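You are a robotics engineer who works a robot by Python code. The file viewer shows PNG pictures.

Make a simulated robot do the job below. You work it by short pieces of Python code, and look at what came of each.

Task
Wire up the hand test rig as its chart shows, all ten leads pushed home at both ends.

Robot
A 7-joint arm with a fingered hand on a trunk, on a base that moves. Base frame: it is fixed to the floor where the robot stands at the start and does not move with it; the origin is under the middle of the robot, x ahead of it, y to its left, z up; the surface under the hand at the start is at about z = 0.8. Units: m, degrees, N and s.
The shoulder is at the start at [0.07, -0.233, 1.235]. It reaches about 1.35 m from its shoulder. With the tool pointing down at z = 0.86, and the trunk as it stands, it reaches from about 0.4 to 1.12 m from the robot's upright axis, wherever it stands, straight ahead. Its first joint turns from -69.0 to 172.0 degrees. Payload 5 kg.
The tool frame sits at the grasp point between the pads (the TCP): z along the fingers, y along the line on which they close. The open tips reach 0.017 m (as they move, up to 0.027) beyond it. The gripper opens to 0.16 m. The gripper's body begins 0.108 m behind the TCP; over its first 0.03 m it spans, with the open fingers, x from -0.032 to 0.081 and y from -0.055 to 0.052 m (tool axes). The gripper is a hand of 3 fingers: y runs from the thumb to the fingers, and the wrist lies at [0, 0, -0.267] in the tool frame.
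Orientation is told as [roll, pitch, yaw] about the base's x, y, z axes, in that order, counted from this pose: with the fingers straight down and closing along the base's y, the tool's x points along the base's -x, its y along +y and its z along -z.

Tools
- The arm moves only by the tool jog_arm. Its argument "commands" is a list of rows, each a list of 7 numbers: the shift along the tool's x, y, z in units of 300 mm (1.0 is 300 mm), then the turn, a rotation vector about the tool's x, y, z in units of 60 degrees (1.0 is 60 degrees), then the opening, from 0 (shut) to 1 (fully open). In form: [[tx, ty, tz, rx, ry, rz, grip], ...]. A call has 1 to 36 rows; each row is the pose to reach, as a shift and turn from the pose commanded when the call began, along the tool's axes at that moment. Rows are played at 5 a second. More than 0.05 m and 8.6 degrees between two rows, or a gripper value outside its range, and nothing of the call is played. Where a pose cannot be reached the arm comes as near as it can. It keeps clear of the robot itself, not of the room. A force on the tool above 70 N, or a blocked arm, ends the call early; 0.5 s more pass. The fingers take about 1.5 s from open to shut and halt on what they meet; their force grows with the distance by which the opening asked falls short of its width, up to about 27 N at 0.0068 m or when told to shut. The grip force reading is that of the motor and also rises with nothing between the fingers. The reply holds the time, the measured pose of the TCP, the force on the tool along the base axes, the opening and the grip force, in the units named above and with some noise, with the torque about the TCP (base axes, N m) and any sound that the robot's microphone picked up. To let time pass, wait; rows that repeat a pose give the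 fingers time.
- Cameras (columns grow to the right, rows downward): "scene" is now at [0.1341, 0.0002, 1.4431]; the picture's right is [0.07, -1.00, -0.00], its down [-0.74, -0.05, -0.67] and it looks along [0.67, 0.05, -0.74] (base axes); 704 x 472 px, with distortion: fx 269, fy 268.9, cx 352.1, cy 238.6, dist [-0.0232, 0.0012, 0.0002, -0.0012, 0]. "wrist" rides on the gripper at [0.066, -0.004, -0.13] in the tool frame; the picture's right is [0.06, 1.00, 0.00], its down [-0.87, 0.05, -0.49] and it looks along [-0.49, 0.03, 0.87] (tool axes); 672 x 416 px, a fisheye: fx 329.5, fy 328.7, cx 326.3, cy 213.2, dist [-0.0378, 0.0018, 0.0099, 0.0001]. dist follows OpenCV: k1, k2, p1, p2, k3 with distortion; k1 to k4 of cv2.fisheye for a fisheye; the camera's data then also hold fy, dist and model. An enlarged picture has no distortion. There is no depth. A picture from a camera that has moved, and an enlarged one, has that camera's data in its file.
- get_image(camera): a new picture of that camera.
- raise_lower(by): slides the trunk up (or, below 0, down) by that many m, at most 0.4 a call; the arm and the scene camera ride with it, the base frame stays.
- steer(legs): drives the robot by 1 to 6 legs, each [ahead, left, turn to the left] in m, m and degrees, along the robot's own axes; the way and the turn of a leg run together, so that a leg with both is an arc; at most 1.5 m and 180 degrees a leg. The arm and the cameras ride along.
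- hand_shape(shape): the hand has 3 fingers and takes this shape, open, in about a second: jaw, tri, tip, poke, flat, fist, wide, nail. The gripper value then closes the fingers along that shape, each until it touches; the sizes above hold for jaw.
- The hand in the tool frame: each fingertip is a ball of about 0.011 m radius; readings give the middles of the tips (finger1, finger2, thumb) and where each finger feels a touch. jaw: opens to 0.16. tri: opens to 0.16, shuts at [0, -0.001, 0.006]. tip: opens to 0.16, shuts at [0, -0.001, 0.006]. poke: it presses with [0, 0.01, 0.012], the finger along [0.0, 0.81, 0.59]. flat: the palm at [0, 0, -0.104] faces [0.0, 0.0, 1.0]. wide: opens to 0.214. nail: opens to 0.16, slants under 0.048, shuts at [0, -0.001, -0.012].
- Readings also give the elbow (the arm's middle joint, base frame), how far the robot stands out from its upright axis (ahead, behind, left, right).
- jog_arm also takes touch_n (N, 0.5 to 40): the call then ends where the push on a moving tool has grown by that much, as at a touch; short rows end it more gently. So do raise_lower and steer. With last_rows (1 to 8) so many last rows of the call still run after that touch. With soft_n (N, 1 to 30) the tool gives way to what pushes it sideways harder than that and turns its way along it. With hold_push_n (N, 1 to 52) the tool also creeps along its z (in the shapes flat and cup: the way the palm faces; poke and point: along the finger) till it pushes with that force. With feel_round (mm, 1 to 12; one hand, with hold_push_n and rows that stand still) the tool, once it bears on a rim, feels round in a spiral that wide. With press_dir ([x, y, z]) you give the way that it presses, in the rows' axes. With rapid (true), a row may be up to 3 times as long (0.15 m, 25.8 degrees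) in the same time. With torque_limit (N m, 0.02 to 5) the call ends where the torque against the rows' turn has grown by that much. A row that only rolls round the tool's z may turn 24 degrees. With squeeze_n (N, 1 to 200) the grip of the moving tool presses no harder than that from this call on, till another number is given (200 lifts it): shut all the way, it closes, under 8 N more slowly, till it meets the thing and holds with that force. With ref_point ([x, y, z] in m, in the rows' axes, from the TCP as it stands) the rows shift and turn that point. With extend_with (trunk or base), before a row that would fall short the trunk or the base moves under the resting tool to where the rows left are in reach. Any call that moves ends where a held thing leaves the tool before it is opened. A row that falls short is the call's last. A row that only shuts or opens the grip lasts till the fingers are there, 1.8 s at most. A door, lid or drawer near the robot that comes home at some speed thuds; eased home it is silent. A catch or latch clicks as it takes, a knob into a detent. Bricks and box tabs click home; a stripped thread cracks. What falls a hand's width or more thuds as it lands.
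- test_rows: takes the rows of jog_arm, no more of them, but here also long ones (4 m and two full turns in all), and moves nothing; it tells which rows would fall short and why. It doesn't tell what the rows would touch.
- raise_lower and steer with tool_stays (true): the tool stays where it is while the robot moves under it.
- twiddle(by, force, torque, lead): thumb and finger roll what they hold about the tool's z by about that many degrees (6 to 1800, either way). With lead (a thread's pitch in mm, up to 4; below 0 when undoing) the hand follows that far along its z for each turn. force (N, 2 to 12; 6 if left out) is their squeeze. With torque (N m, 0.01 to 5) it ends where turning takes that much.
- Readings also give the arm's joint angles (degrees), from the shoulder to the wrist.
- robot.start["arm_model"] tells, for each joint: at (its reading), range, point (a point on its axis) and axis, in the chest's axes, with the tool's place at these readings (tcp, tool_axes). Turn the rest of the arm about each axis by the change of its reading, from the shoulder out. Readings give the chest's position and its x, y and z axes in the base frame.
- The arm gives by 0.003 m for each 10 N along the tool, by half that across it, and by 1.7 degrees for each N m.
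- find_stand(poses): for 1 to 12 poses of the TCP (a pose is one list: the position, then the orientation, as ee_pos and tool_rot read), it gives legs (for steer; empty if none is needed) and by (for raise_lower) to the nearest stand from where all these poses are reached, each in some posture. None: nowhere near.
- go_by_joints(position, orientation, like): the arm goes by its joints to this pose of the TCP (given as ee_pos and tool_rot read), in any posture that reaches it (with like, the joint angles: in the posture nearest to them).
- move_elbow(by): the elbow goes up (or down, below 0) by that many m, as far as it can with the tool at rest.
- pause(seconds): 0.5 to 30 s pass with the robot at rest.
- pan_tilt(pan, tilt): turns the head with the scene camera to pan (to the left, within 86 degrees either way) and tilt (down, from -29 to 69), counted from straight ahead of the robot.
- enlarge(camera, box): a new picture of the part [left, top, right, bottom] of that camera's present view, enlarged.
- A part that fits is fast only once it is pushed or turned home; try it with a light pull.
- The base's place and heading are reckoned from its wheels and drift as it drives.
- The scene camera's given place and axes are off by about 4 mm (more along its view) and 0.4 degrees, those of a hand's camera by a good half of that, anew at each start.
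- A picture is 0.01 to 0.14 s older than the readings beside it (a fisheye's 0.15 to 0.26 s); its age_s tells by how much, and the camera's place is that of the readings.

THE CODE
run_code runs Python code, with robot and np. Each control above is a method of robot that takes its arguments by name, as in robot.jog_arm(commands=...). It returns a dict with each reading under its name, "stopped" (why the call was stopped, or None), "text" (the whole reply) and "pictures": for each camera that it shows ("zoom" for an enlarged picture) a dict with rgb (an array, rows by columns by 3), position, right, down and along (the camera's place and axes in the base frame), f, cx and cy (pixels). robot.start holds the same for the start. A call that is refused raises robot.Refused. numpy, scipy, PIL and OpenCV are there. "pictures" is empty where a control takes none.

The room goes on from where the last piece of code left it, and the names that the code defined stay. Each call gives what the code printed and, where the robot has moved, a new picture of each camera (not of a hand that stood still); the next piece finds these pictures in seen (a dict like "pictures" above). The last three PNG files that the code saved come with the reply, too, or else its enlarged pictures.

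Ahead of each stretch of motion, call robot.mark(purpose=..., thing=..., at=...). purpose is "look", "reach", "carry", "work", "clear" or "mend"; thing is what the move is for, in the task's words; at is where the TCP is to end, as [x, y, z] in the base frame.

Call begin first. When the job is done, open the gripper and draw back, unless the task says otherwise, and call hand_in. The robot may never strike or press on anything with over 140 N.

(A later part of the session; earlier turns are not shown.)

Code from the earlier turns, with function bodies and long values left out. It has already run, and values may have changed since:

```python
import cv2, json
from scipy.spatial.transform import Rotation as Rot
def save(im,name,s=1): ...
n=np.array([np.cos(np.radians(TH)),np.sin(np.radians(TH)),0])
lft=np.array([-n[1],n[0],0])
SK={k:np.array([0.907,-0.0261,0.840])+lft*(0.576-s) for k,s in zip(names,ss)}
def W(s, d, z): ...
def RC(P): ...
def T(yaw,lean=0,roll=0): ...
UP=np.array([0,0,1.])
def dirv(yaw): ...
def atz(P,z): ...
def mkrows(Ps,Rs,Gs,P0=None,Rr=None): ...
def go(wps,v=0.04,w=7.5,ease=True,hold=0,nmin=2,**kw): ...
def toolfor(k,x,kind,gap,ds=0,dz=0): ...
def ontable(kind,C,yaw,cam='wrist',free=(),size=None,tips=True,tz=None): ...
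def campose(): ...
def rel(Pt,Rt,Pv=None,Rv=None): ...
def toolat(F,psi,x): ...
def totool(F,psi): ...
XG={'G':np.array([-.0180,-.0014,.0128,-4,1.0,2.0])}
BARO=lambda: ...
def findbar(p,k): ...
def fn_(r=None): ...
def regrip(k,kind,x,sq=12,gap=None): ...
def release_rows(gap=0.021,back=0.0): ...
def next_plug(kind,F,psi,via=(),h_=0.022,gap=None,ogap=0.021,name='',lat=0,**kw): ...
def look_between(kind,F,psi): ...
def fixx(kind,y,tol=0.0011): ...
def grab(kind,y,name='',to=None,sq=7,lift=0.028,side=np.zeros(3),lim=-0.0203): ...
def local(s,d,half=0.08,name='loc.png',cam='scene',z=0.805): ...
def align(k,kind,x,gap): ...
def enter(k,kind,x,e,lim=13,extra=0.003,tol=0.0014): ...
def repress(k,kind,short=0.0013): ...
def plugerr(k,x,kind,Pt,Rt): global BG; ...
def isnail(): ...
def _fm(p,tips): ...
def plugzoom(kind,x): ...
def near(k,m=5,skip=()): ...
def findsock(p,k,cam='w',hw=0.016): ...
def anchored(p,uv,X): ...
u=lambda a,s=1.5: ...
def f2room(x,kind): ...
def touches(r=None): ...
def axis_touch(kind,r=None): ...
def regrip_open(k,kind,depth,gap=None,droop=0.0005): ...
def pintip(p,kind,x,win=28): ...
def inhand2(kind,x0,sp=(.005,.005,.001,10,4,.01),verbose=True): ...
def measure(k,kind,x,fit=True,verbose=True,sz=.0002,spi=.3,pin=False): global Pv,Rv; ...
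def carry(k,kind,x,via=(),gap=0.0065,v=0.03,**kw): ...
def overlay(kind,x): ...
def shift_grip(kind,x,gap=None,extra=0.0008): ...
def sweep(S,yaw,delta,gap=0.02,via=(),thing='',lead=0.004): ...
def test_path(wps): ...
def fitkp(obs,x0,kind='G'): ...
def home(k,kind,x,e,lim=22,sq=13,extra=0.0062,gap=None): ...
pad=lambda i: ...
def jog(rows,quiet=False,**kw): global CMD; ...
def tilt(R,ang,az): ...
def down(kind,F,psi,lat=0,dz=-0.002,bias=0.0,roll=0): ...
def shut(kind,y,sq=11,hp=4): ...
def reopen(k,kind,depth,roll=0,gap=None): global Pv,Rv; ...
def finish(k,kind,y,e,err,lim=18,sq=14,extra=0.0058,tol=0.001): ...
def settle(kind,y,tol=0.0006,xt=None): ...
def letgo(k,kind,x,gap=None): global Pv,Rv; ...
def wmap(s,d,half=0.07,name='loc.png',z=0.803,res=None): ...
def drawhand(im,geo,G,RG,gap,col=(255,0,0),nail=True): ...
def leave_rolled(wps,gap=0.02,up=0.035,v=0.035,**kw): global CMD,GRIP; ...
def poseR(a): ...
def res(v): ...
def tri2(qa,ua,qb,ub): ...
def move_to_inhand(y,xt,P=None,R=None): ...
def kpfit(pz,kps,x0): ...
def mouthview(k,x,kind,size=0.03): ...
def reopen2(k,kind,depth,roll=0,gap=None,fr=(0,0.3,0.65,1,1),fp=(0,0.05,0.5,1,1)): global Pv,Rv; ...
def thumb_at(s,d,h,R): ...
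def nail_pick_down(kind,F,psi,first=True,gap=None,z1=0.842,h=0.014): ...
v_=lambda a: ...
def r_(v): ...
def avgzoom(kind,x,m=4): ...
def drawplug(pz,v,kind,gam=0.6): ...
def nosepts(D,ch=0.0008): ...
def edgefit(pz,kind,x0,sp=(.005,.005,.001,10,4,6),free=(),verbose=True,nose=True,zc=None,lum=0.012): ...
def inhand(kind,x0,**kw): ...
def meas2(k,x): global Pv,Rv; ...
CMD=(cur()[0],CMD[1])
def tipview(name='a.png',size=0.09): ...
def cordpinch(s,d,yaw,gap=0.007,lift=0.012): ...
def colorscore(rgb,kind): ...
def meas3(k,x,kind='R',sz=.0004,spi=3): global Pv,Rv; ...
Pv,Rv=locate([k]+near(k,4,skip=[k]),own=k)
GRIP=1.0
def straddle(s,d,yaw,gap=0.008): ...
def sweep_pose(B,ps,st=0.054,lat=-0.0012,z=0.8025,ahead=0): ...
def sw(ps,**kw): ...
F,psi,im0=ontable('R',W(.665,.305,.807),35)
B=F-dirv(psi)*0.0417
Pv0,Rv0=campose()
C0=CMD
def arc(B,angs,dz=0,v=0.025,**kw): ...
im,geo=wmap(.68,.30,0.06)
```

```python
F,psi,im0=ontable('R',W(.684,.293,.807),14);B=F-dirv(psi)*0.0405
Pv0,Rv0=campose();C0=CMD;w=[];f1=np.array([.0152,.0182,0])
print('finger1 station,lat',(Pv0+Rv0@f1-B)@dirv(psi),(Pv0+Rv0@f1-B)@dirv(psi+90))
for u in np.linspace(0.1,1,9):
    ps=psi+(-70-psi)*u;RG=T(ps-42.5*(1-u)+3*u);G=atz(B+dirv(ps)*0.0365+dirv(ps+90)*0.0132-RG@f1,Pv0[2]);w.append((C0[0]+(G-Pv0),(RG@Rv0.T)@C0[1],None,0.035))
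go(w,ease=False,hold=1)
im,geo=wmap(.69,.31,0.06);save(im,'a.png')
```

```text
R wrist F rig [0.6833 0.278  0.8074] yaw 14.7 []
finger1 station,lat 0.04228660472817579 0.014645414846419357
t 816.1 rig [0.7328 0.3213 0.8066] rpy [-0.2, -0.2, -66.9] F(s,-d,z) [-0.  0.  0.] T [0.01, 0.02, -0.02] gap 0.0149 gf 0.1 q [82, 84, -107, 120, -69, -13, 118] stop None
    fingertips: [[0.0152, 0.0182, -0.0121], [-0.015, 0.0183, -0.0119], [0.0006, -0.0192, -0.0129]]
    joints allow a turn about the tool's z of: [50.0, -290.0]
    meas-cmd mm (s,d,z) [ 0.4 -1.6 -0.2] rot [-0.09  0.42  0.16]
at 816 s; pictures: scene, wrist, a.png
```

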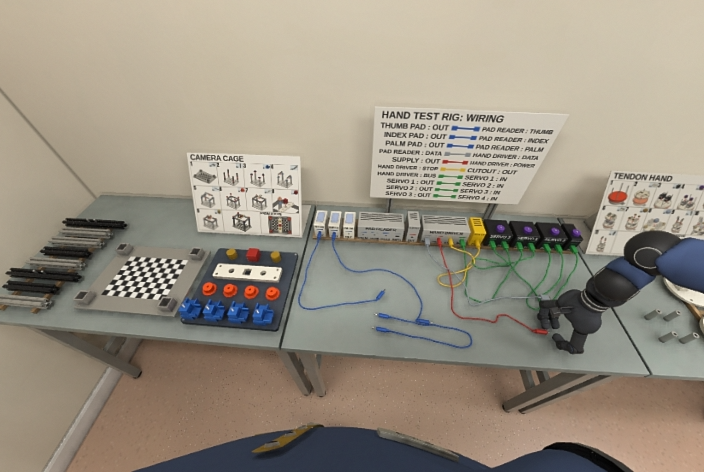

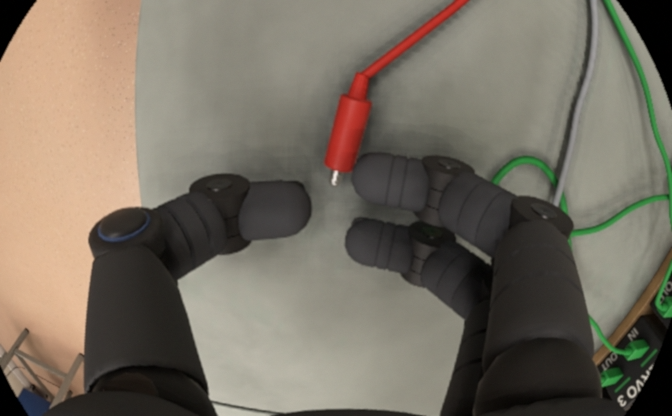

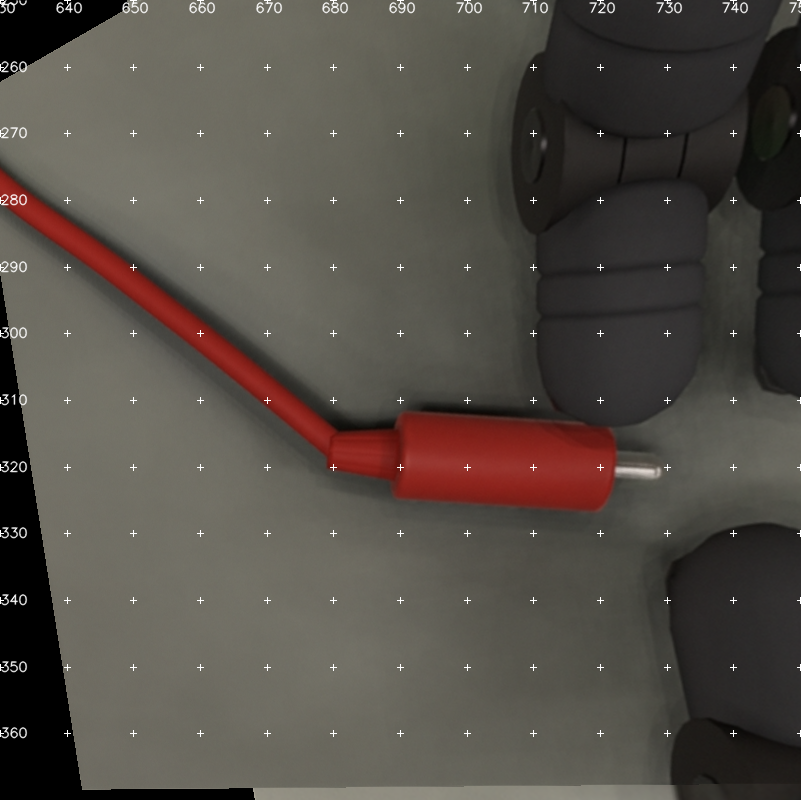

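```python
F,psi,im0=ontable('R',W(.704,.319,.807),-76)
XG['R']=np.array([-.0252,-.001,-.008,-4.5,0,0])
G,RG=toolat(F,psi,XG['R']);Pc,Rc=rel(G,RG);robot.mark(purpose='reach',thing='red plug',at=list(G))
go([(CMD[0]+UP*0.004+dirv(psi+90)*0.002,CMD[1],0.020,0.012),(Pc+UP*0.011,Rc,0.020,0.03)],ease=False,quiet=True)
F,psi,y,im=nail_pick_down('R',F,psi,first=False);save(im,'a.png')
```

```text
R wrist F rig [0.7183 0.3202 0.8074] yaw -75.5 []
t 818.8 rig [0.6933 0.32   0.7975] rpy [0.1, 0.1, -70.8] F(s,-d,z) [-0.9 -0.   0.8] T [-0.02, 0.0, 0.03] gap 0.0187 gf 0.1 q [80, 81, -107, 122, -68, -15, 127] stop stopped in row 4: the force on the tool changed by as much as was asked; the commanded pose now lies on the row's line, as far along as the tool got
    fingertips: [[0.0145, 0.02, -0.0115], [-0.0149, 0.0203, -0.0122], [0.0, -0.0224, -0.0137]]
    touch: [[0.0138, 0.0201, -0.001], [-0.0148, 0.0209, -0.0007], [0.0, -0.0218, -0.001]]
    joints allow a turn about the tool's z of: [40.0, -290.0]
    stopped in row 4: the force on the tool changed by as much as was asked; the commanded pose now lies on the row's line, as far along as the tool got
    meas-cmd mm (s,d,z) [ 0.1 -1.8  0. ] rot [-0.1   0.27  0.02]
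fit F mm [-25.05  -1.04  -5.98] ypr [-5.7 -0.1  0. ] sd [0.18 0.03 0.24 0.11 0.37 0.01] n 287 med px 0.54 {}
kinematic z -8.1
at 819 s; pictures: scene, wrist, a.png
```

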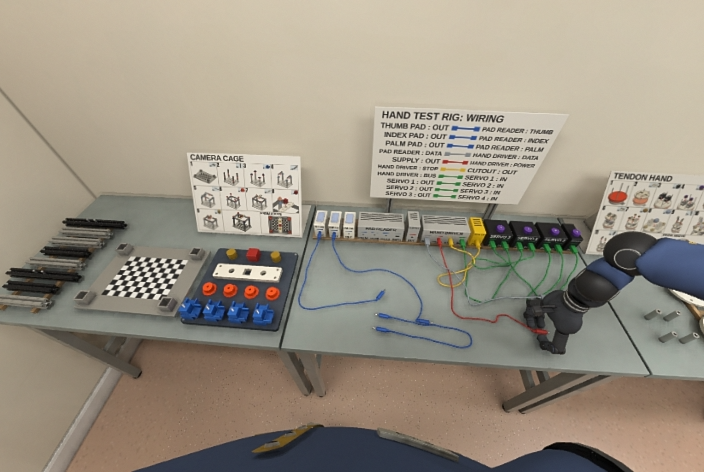

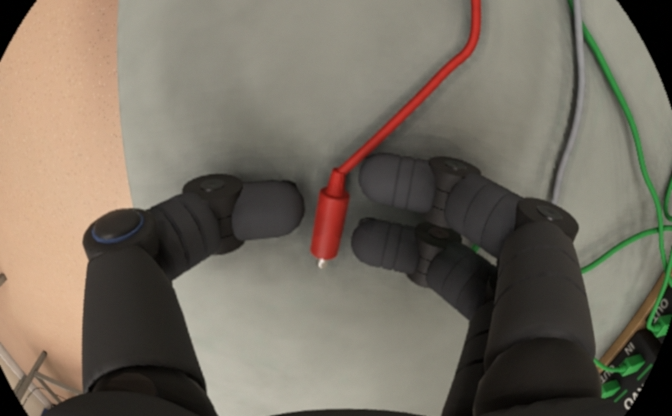

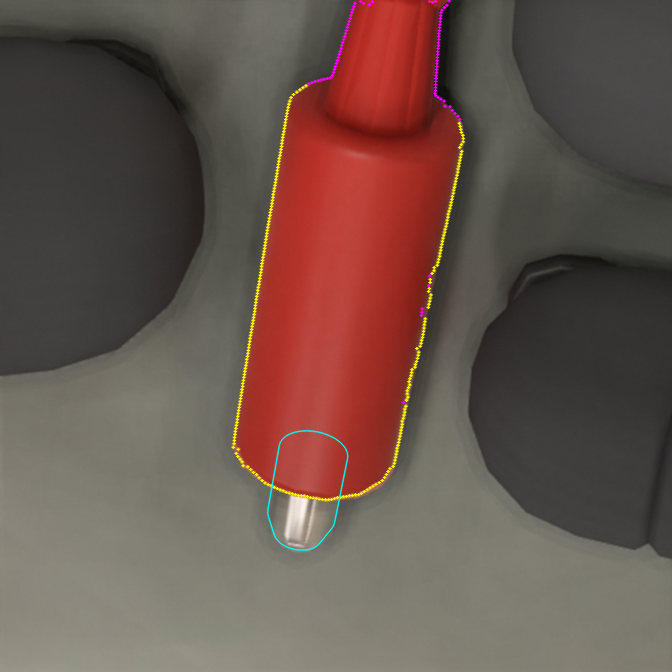

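```python
R=CMD[1];jog(mkrows([CMD[0]+R@np.array([0.0017,0,-0.0003])]*2,[R]*2,[GRIP]*2),quiet=True)
y,im=shut('R',np.r_[-.0254,y[1:]],sq=10,hp=4)
robot.mark(purpose='carry',thing='red plug to the supply socket',at=list(W(.342,.04,.833)))
go([(CMD[0]+UP*0.007,CMD[1],None,0.006)],ease=False,hold=1)
x,im2=inhand2('R',np.r_[y[:2],-.008,y[3:]],sp=(.005,.005,.0002,10,4,.01))
save(np.hstack([cv2.resize(im,(672,672)),cv2.resize(im2,(672,672))]),'a.png')
```

```text
t 820.7 rig [0.6915 0.32   0.7982] rpy [0.1, 0.0, -70.8] F(s,-d,z) [0.7 0.5 4.8] T [-0.01, -0.05, -0.01] gap 0.0052 gf 9.8 q [80, 81, -107, 122, -68, -15, 127] stop None
    mean force: [0.64, 0.32, 3.02]
    fingertips: [[0.0153, 0.0125, -0.012], [-0.0147, 0.0132, -0.0115], [-0.0005, -0.0146, -0.0148]]
    touch: [[0.014, 0.0061, -0.0068], [-0.0142, 0.0073, -0.0072], [-0.0007, -0.0064, -0.0098]]
    joints allow a turn about the tool's z of: [40.0, -290.0]
    meas-cmd mm (s,d,z) [0. 0. 0.] rot [0. 0. 0.]
fit F mm [-24.92  -2.19  -7.79] ypr [-4.2  0.2  0. ] sd [0.38 0.05 0.47 0.24 0.95 0.01] n 96 med px 0.73 {}
t 821.4 rig [0.6921 0.3209 0.8046] rpy [0.1, 0.0, -70.8] F(s,-d,z) [-0.8 -0.9  0.1] T [0.01, -0.01, 0.01] gap 0.0043 gf 10.5 q [81, 81, -106, 122, -69, -15, 127] stop None
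    fingertips: [[0.0153, 0.0125, -0.012], [-0.0155, 0.0133, -0.0115], [0.0001, -0.015, -0.0127]]
    touch: [[0.0141, 0.0032, -0.0083], [-0.0137, 0.0048, -0.0095], [-0.0018, -0.0056, -0.0099]]
    joints allow a turn about the tool's z of: [40.0, -290.0]
    meas-cmd mm (s,d,z) [ 0.6  0.9 -0.6] rot [-0. -0.  0.]
pin [328. 524.] pred [313. 520.] q 1.83
fit F mm [-24.67  -1.13  -8.01] ypr [-1.2 -0.   0. ] sd [0.17 0.06 0.2  0.21 0.61 0.01] n 52 med px 1.40 {}
at 821 s; pictures: scene, wrist, a.png
```

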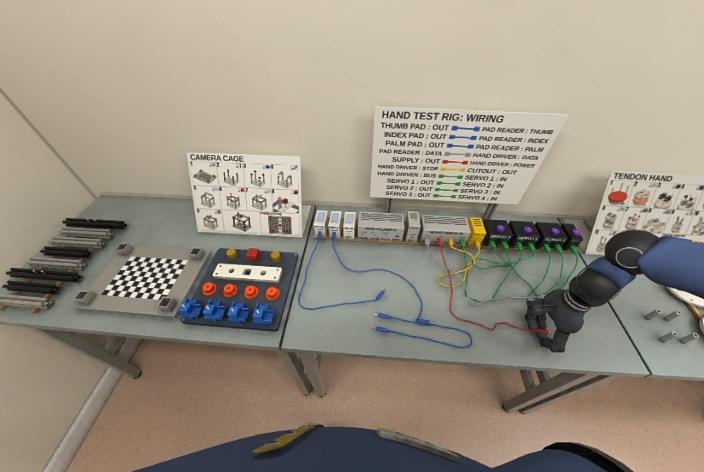

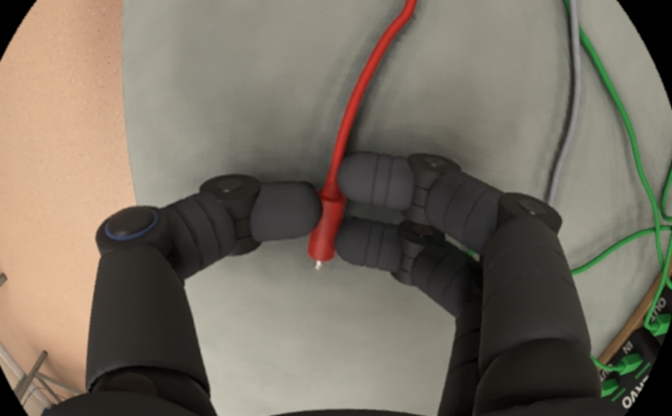

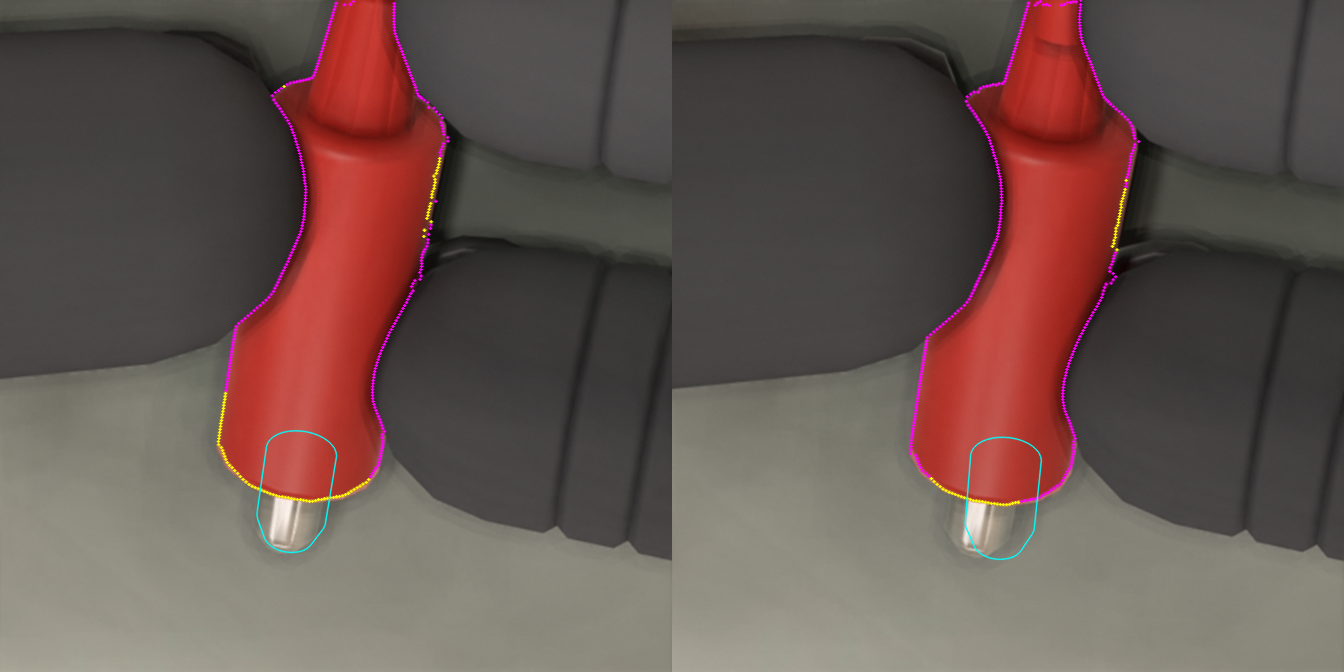

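```python
k='supply';x=np.r_[y[:2],-.0079,y[3],-0.5,0]
xr=np.r_[x[:5],12];Pt,Rt=toolfor(k,xr,'R',0.016);Pc,Rc=rel(Pt,Rt)
go([(W(.675,.32,.845),T(-58),None,0.05),(W(.56,.305,.885),T(-12),None,0.09),(W(.42,.235,.895),T(22),None,0.09),(W(.352,.135,.868),T(23,0,-8),None,0.07),(Pc-n*0.02+UP*0.008,Rc,None,0.05),(Pc+UP*0.002,Rc,None,0.025)],ease=False,hold=1)
x,e,im=measure(k,'R',x,pin=True,sz=.0002);save(np.hstack([im,mouthview(k,x,'R',0.05)[:,672:]]),'a.png')
```

```text
t 827.2 rig [0.3419 0.0501 0.8334] rpy [-11.8, 1.3, 21.7] F(s,-d,z) [-0.3 -0.   0.1] T [0.0, 0.0, 0.02] gap 0.0042 gf 10.3 q [87, 28, -105, 95, -85, -9, 64] stop None
    fingertips: [[0.0153, 0.0125, -0.012], [-0.0155, 0.0133, -0.0115], [0.0001, -0.015, -0.0127]]
    touch: [[0.0143, 0.0033, -0.008], [-0.015, 0.0051, -0.0094], [-0.0012, -0.0058, -0.0097]]
    joints allow a turn about the tool's z of: [100.0, -240.0]
    meas-cmd mm (s,d,z) [ 0.6  0.3 -0.3] rot [ 0.18 -0.01  0.27]
  seen supply bar:supply rpalm | shift [2.6 2.1 0.6] res 0.8
pin [308. 519.] pred [313. 519.] q 2.62
fit F mm [-24.56  -2.2   -7.82] ypr [-4.7 -0.9 -0. ] sd [0.17 0.05 0.2  0.16 0.57 0.01] n 116 med px 0.85 {}
nose tip off socket (s,gap,z) mm [ 1.97 18.04  3.65] plug ypr [ -0.   -0.6 -11.9] | body gap if level with socket 24.66
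at 827 s; pictures: scene, wrist, a.png
```

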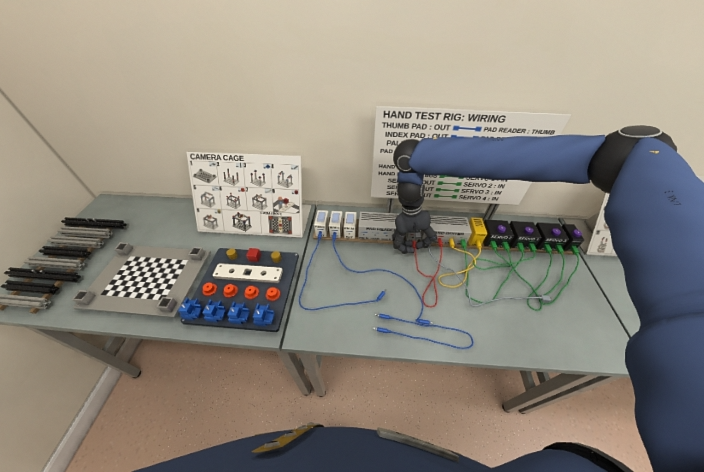

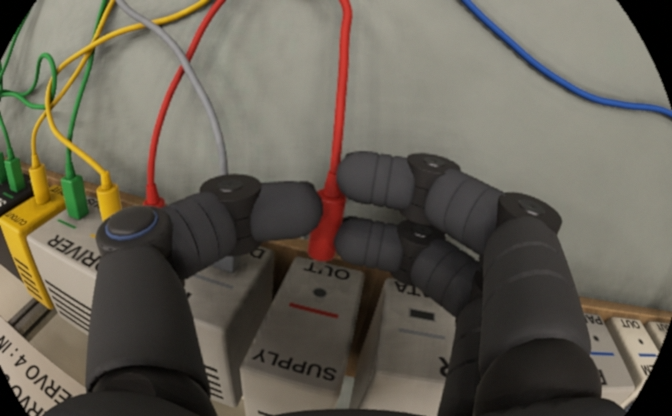

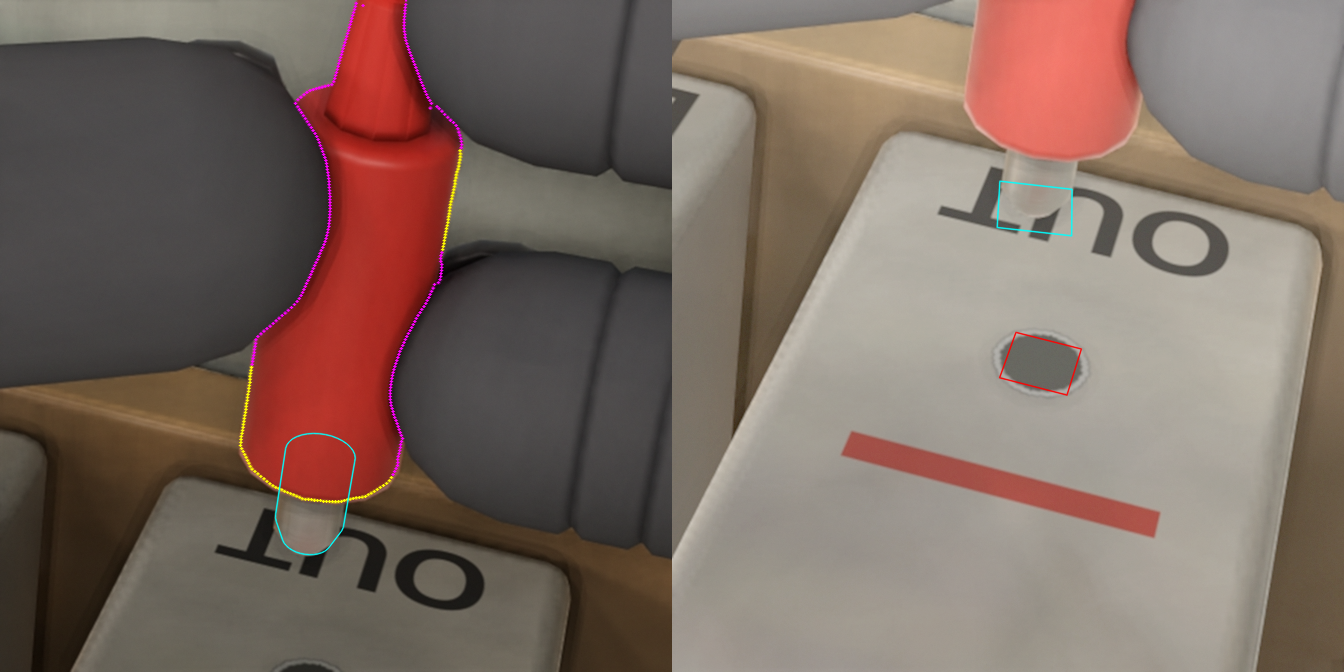

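```python
Pc,Rc,ang=align(k,'R',x,0.003)
robot.mark(purpose='work',thing='red plug into the supply socket',at=list(Pc+n*0.012))
go([(Pc-n*0.005,Rc,None,0.012),(Pc,Rc,None,0.005)],ease=False,hold=1)
x,e,im=measure(k,'R',x,pin=True,sz=.0002);save(np.hstack([im,mouthview(k,x,'R',0.035)[:,672:]]),'a.png')
```

```text
t 828.1 rig [0.3393 0.0348 0.8305] rpy [-11.8, 1.1, 21.6] F(s,-d,z) [ 0.5 -0.7  0.6] T [-0.02, -0.01, 0.01] gap 0.0037 gf 10.0 q [90, 26, -110, 93, -81, -6, 64] stop None
    fingertips: [[0.0148, 0.0109, -0.0116], [-0.0155, 0.0133, -0.0115], [0.0001, -0.0143, -0.0143]]
    touch: [[0.0139, 0.0044, -0.0029], [-0.0154, 0.0042, -0.0088], [-0.003, -0.0061, -0.0074]]
    joints allow a turn about the tool's z of: [110.0, -240.0]
    meas-cmd mm (s,d,z) [-0.   0.   0.5] rot [ 0.25 -0.2   0.17]
  seen bar:supply bar:stop rpalm | shift [ 0.9 -0.7 -0.2] res 0.6
pin [300. 528.] pred [306. 522.] q 3.09
fit F mm [-24.72  -2.71  -7.75] ypr [-5.7 -5.9 -0. ] sd [0.16 0.05 0.19 0.18 0.57 0.01] n 102 med px 0.46 {}
nose tip off socket (s,gap,z) mm [-0.28 -0.6   0.43] plug ypr [  0.   -5.9 -11.9] | body gap if level with socket 8.93
at 828 s; pictures: scene, wrist, a.png
```

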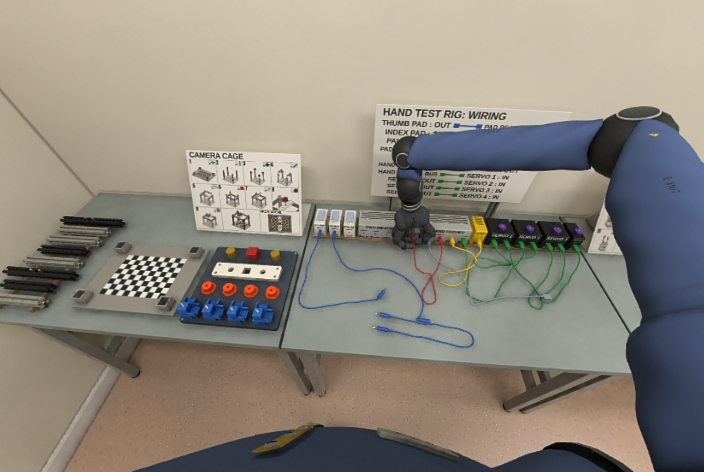

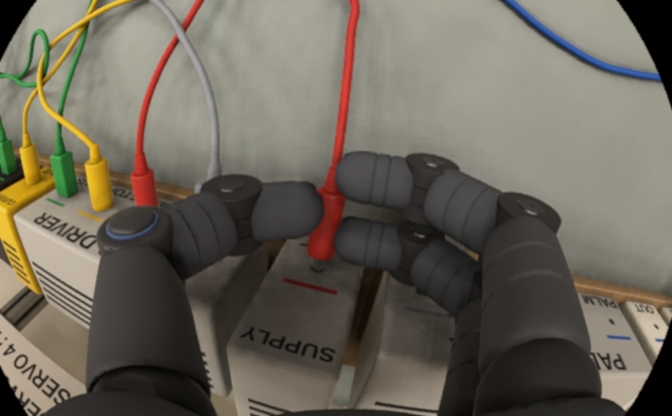

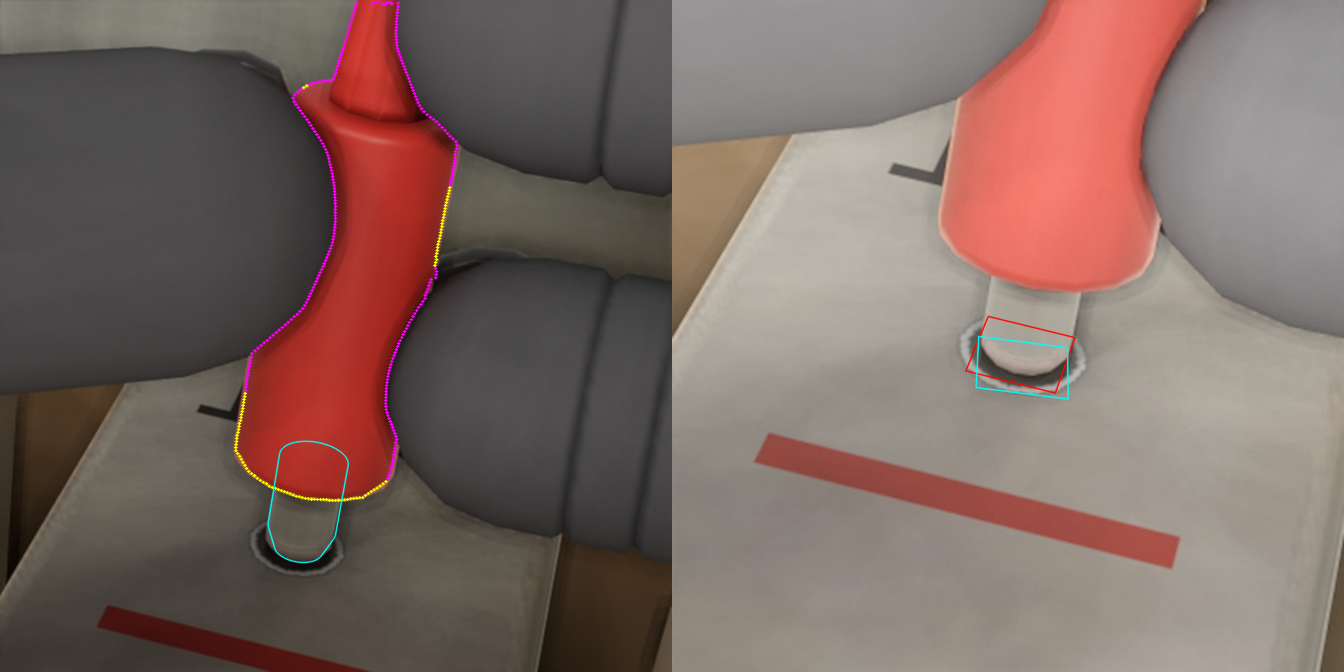

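```python
def pivot(ax,deg,pt=None):
    pt=SK[k] if pt is None else pt;Q=Rot.from_rotvec(np.array(ax)*np.radians(deg)).as_matrix();return CMD[0]+(pt+Q@(Pv-pt)-Pv),Q@CMD[1]
P1,R1=pivot(lft,3.8)
go([(P1+n*0.0008,R1,None,0.003),(P1+n*0.0032,R1,None,0.002)],ease=False,touch_n=5,hold=1)
x,e=meas3(k,x)
```

```text
t 829.1 rig [0.339  0.0334 0.8341] rpy [-11.8, 5.3, 21.7] F(s,-d,z) [-0.4 -3.5  1.6] T [0.01, -0.09, 0.02] gap 0.0034 gf 9.9 q [94, 24, -114, 90, -80, 2, 61] stop None
    fingertips: [[0.0155, 0.0118, -0.0105], [-0.0151, 0.0129, -0.0119], [0.0004, -0.0152, -0.0127]]
    touch: [[0.0089, 0.0047, -0.0015], [-0.0145, 0.0047, -0.0088], [-0.004, -0.006, -0.0047]]
    joints allow a turn about the tool's z of: [110.0, -240.0]
    meas-cmd mm (s,d,z) [-0.3  1.4  1.8] rot [-0.15  0.09  0.26]
  seen bar:supply bar:stop rpalm | shift [3.3 0.  0.7] res 0.8
fit F mm [-23.34  -1.76  -7.53] ypr [-3.5 -6.7 -0. ] sd [0.34 0.06 0.35 0.32 2.05 0.01] n 103 med px 0.36 {}
nose tip off socket (s,gap,z) mm [-0.67 -1.53  1.  ] plug ypr [  2.3  -2.1 -11.8] | body gap if level with socket 7.26
at 829 s; pictures: scene, wrist, a.png
```

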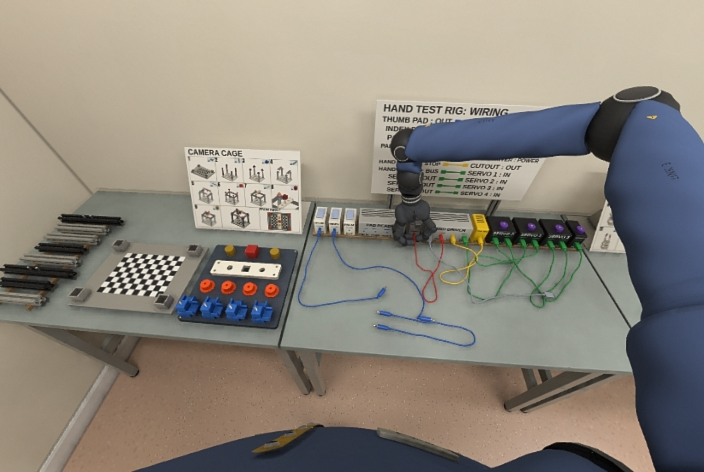

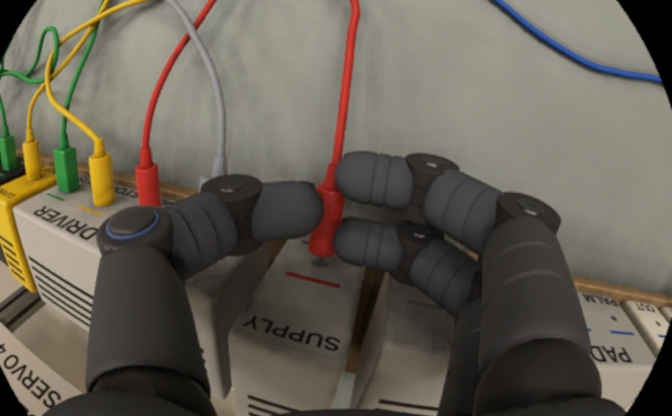

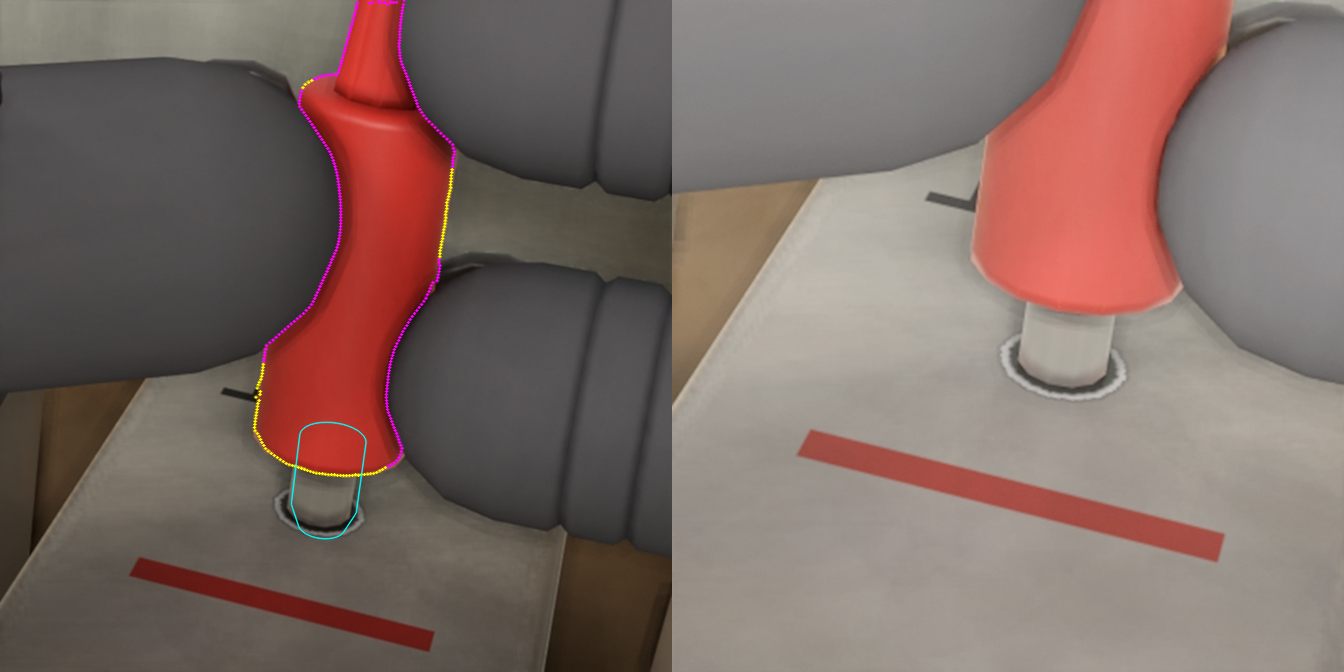

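```python
side=lft*0.0008-UP*0.0004
jog(mkrows([CMD[0]+side-n*0.0006],[CMD[1]],[0]),squeeze_n=24,quiet=True)
go([(CMD[0]+n*0.0105,CMD[1],None,0.004)],ease=False,touch_n=17,hold=1)
x,e=meas3(k,x)
```

```text
t 831.1 rig [0.339  0.0293 0.8317] rpy [-11.5, 4.9, 21.6] F(s,-d,z) [ 1.4 -5.   2.3] T [0.05, -0.1, 0.04] gap 0.0009 gf 23.6 q [97, 22, -121, 91, -74, 5, 63] stop stopped in row 4: the force on the tool changed by as much as was asked; the commanded pose now lies on the row's line, as far along as the tool got
    fingertips: [[0.0155, 0.0108, -0.0111], [-0.0151, 0.0111, -0.0107], [0.0001, -0.0143, -0.0119]]
    touch: [[0.0092, 0.0039, -0.0018], [-0.0122, 0.0043, -0.0065], [-0.0032, -0.0076, -0.0042]]
    joints allow a turn about the tool's z of: [110.0, -240.0]
    stopped in row 4: the force on the tool changed by as much as was asked; the commanded pose now lies on the row's line, as far along as the tool got
    meas-cmd mm (s,d,z) [ 0.5  0.  -0.2] rot [ 0.27 -0.18  0.14]
  seen bar:supply bar:stop rpalm | shift [1.9 0.1 0.4] res 0.6
fit F mm [-21.17  -2.96  -7.31] ypr [ -6.3 -10.5  -0. ] sd [0.24 0.08 0.32 0.32 1.9  0.01] n 87 med px 0.54 {}
nose tip off socket (s,gap,z) mm [-0.3  -4.36  0.23] plug ypr [  0.3  -6.6 -12.1] | body gap if level with socket 5.28
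at 831 s; pictures: scene, wrist, a.png
```

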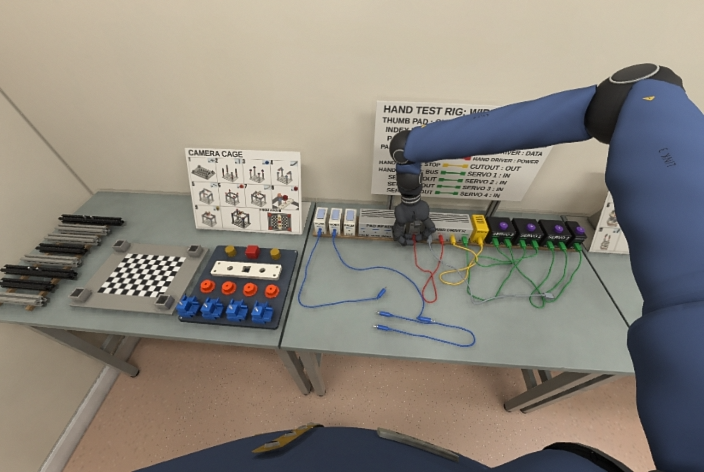

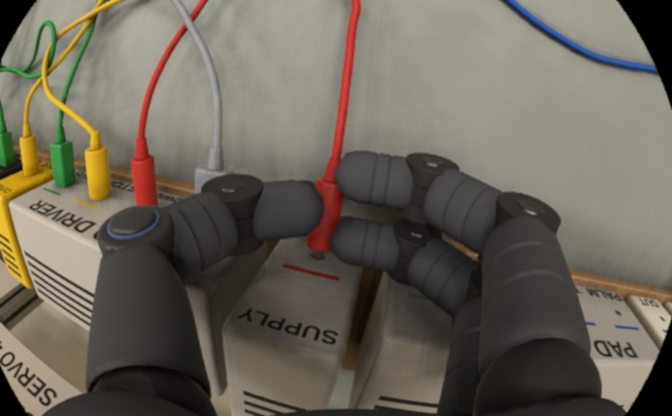

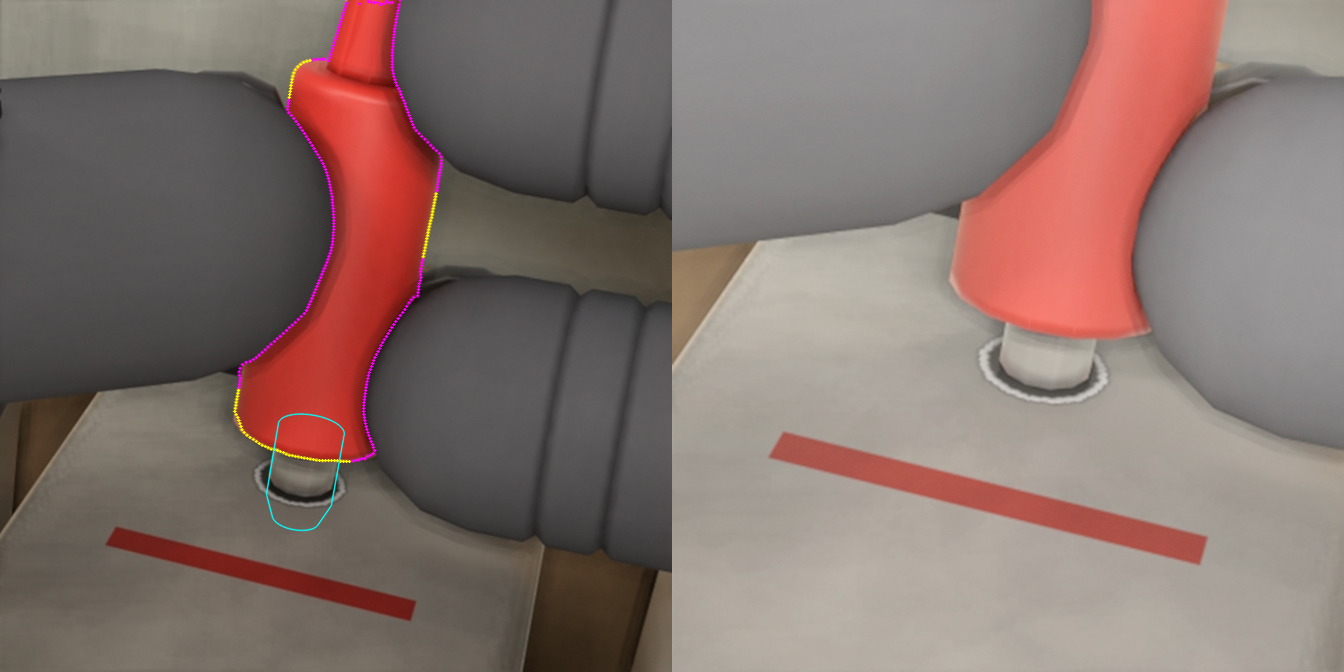

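```python
P1,R1=pivot(lft,-2.0,pt=Pv+Rv@np.array([-.007,0,-.005]))
go([(P1+UP*0.0030,R1,None,0.004)],ease=False,hold=1)
x,e=meas3(k,x)
```

```text
t 831.9 rig [0.3399 0.0288 0.8343] rpy [-11.9, 3.3, 21.5] F(s,-d,z) [-0.7 -3.7 -1.5] T [-0.04, 0.02, 0.01] gap 0.0006 gf 23.5 q [99, 22, -124, 92, -72, 5, 65] stop None
    fingertips: [[0.0148, 0.0113, -0.0118], [-0.0145, 0.0117, -0.0109], [0.0001, -0.0143, -0.0119]]
    touch: [[0.0088, 0.0038, -0.001], [-0.0136, 0.0039, -0.0073], [-0.0031, -0.0056, -0.0048]]
    joints allow a turn about the tool's z of: [110.0, -240.0]
    meas-cmd mm (s,d,z) [ 1.4 -0.3 -0.3] rot [-0.11  0.1   0.07]
  seen bar:supply bar:stop rpalm | shift [ 1.1 -1.9 -0.9] res 0.7
fit F mm [-21.24  -2.13  -7.01] ypr [ -4.2 -11.8  -0. ] sd [0.25 0.09 0.34 0.39 2.   0.01] n 75 med px 0.40 {}
nose tip off socket (s,gap,z) mm [-0.67 -3.72  2.4 ] plug ypr [  2.7  -9.  -12.2] | body gap if level with socket 4.74
at 832 s; pictures: scene, wrist, a.png
```

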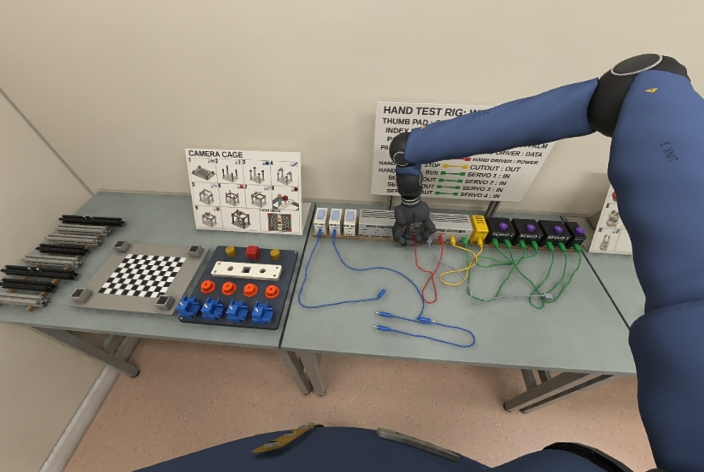

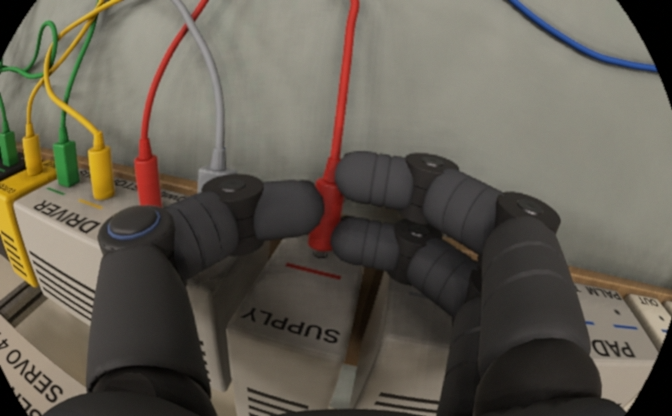

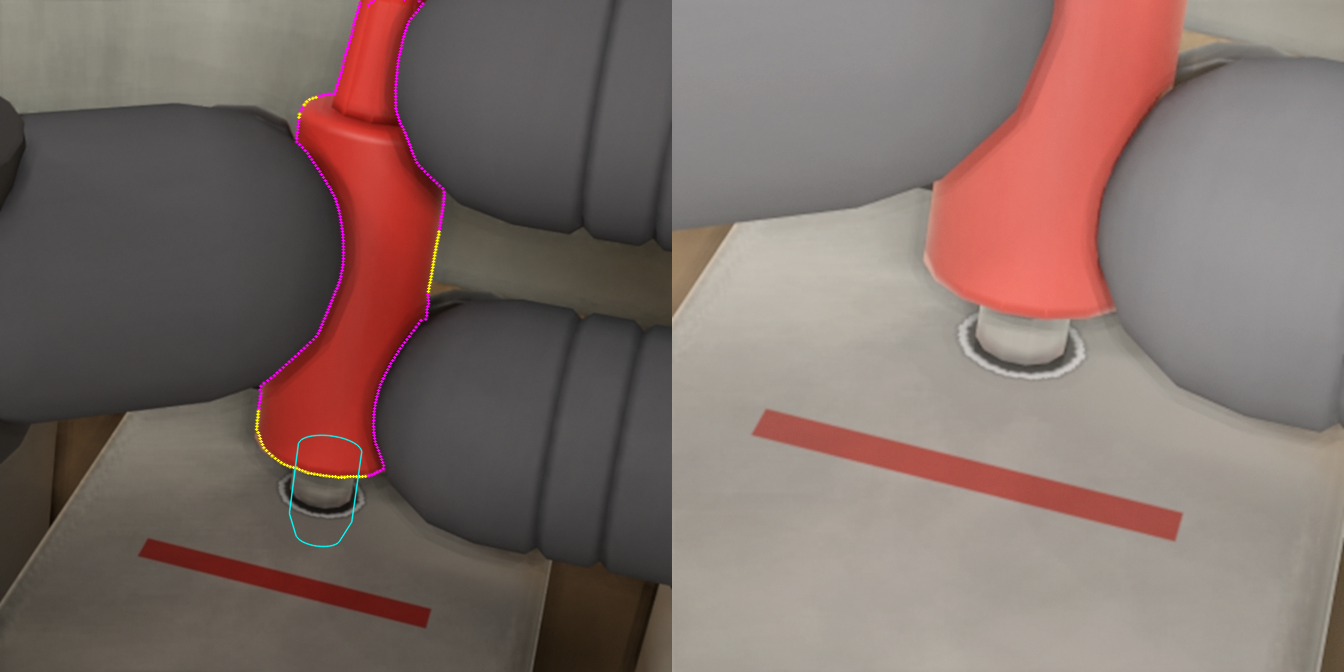

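```python
go([(CMD[0]+n*0.0015+UP*0.0012+lft*0.0006,CMD[1],None,0.003),(CMD[0]+n*0.007+UP*0.0018+lft*0.0006,CMD[1],None,0.003)],ease=False,touch_n=16,hold=1,squeeze_n=27)
x,e=meas3(k,np.r_[x[0]-.001,x[1],-.0055,x[3],-8,0])
```

```text
t 832.9 rig [0.3398 0.0266 0.835 ] rpy [-11.8, 3.3, 21.8] F(s,-d,z) [  1.5 -11.1  -0.8] T [0.02, -0.14, 0.23] gap 0.0005 gf 27.1 q [99, 22, -124, 92, -72, 5, 64] stop None
    fingertips: [[0.0148, 0.0113, -0.0118], [-0.0151, 0.0109, -0.0111], [0.0001, -0.0143, -0.0119]]
    touch: [[0.009, 0.0037, -0.0023], [-0.0142, 0.0048, -0.0062], [-0.0028, -0.0057, -0.0047]]
    joints allow a turn about the tool's z of: [110.0, -240.0]
    meas-cmd mm (s,d,z) [ 1.9  4.5 -1.4] rot [-0.02  0.13  0.36]
  seen bar:supply bar:stop rpalm | shift [ 1.1 -1.6 -0.3] res 0.6
fit F mm [-20.88  -1.71  -5.27] ypr [-3.4 -8.1 -0. ] sd [0.27 0.11 0.31 0.44 2.35 0.01] n 69 med px 0.89 {}
nose tip off socket (s,gap,z) mm [-0.56 -6.06  1.69] plug ypr [  2.8  -5.5 -11.9] | body gap if level with socket 2.57
at 833 s; pictures: scene, wrist, a.png
```

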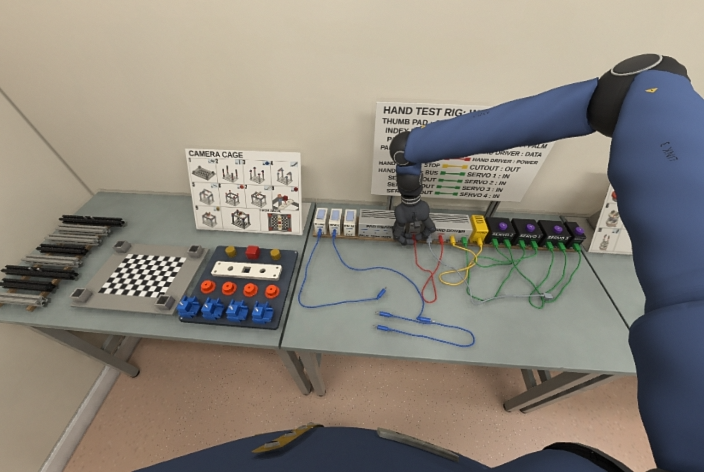

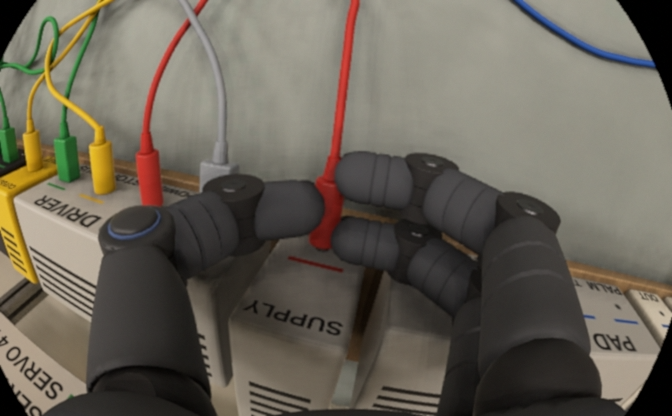

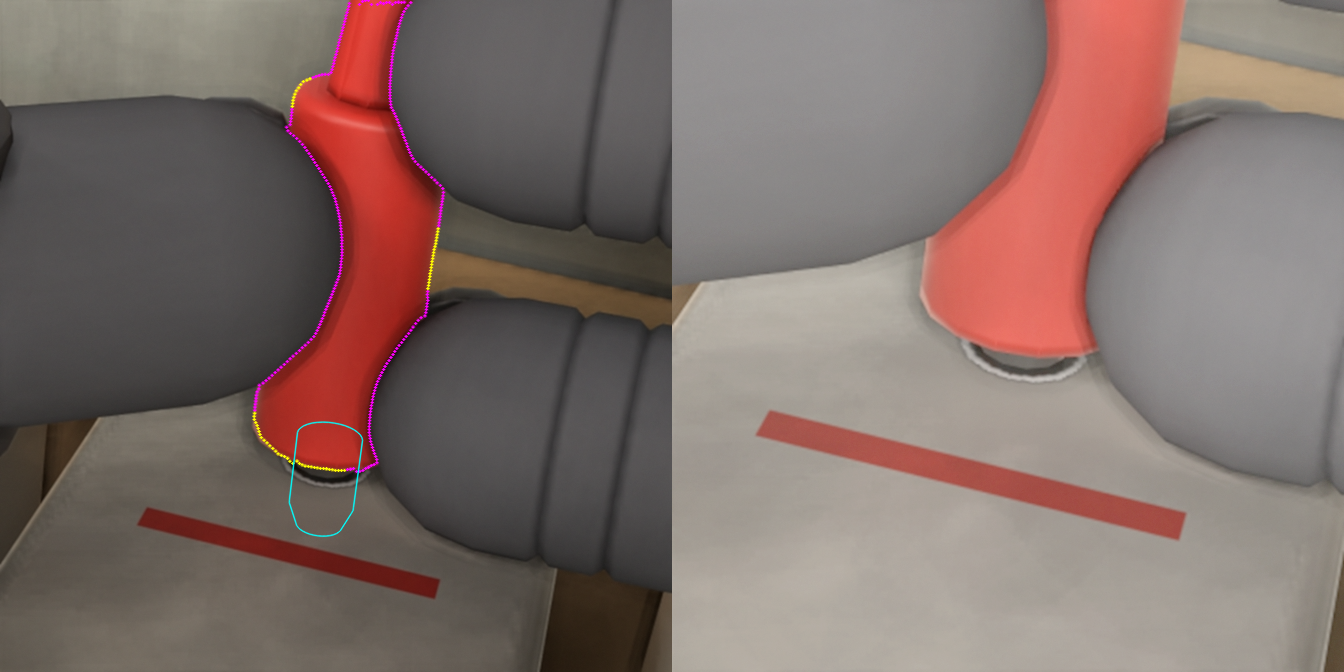

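```python
y,e,err,im=reopen2(k,'R',0.0066,roll=15,fr=(0,0,.5,1,1),fp=(0,0,.5,1,1));save(im,'a.png')
```

```text
t 834.5 rig [0.3411 0.028  0.8291] rpy [-14.7, 1.8, 23.1] F(s,-d,z) [1.  0.3 0.2] T [0.04, -0.03, 0.0] gap 0.018 gf 0.2 q [98, 20, -125, 93, -72, 2, 66] stop None
    fingertips: [[0.0146, 0.0187, -0.0116], [-0.0154, 0.0187, -0.0118], [0.0, -0.0206, -0.0129]]
    joints allow a turn about the tool's z of: [110.0, -240.0]
    meas-cmd mm (s,d,z) [ 0.9 -1.3  1. ] rot [ 0.24  0.21 -0.15]
  seen bar:supply bar:stop rpalm | shift [ 2.4 -1.3 -0.3] res 0.6
fit F mm [-24.63  -2.53  -9.76] ypr [-5.5 -4.4 15. ] sd [0.17 0.03 0.25 0.13 0.97 0.01] n 285 med px 0.39 {}
nose tip off socket (s,gap,z) mm [-0.05 -7.16 -0.3 ] plug ypr [ 1.6 -4.1  0.1] | body gap if level with socket 2.73
front on the true axis [-24.6  -2.5  -9.9] wanted [-26.2  -2.8 -12.2]
at 834 s; pictures: scene, wrist, a.png
```

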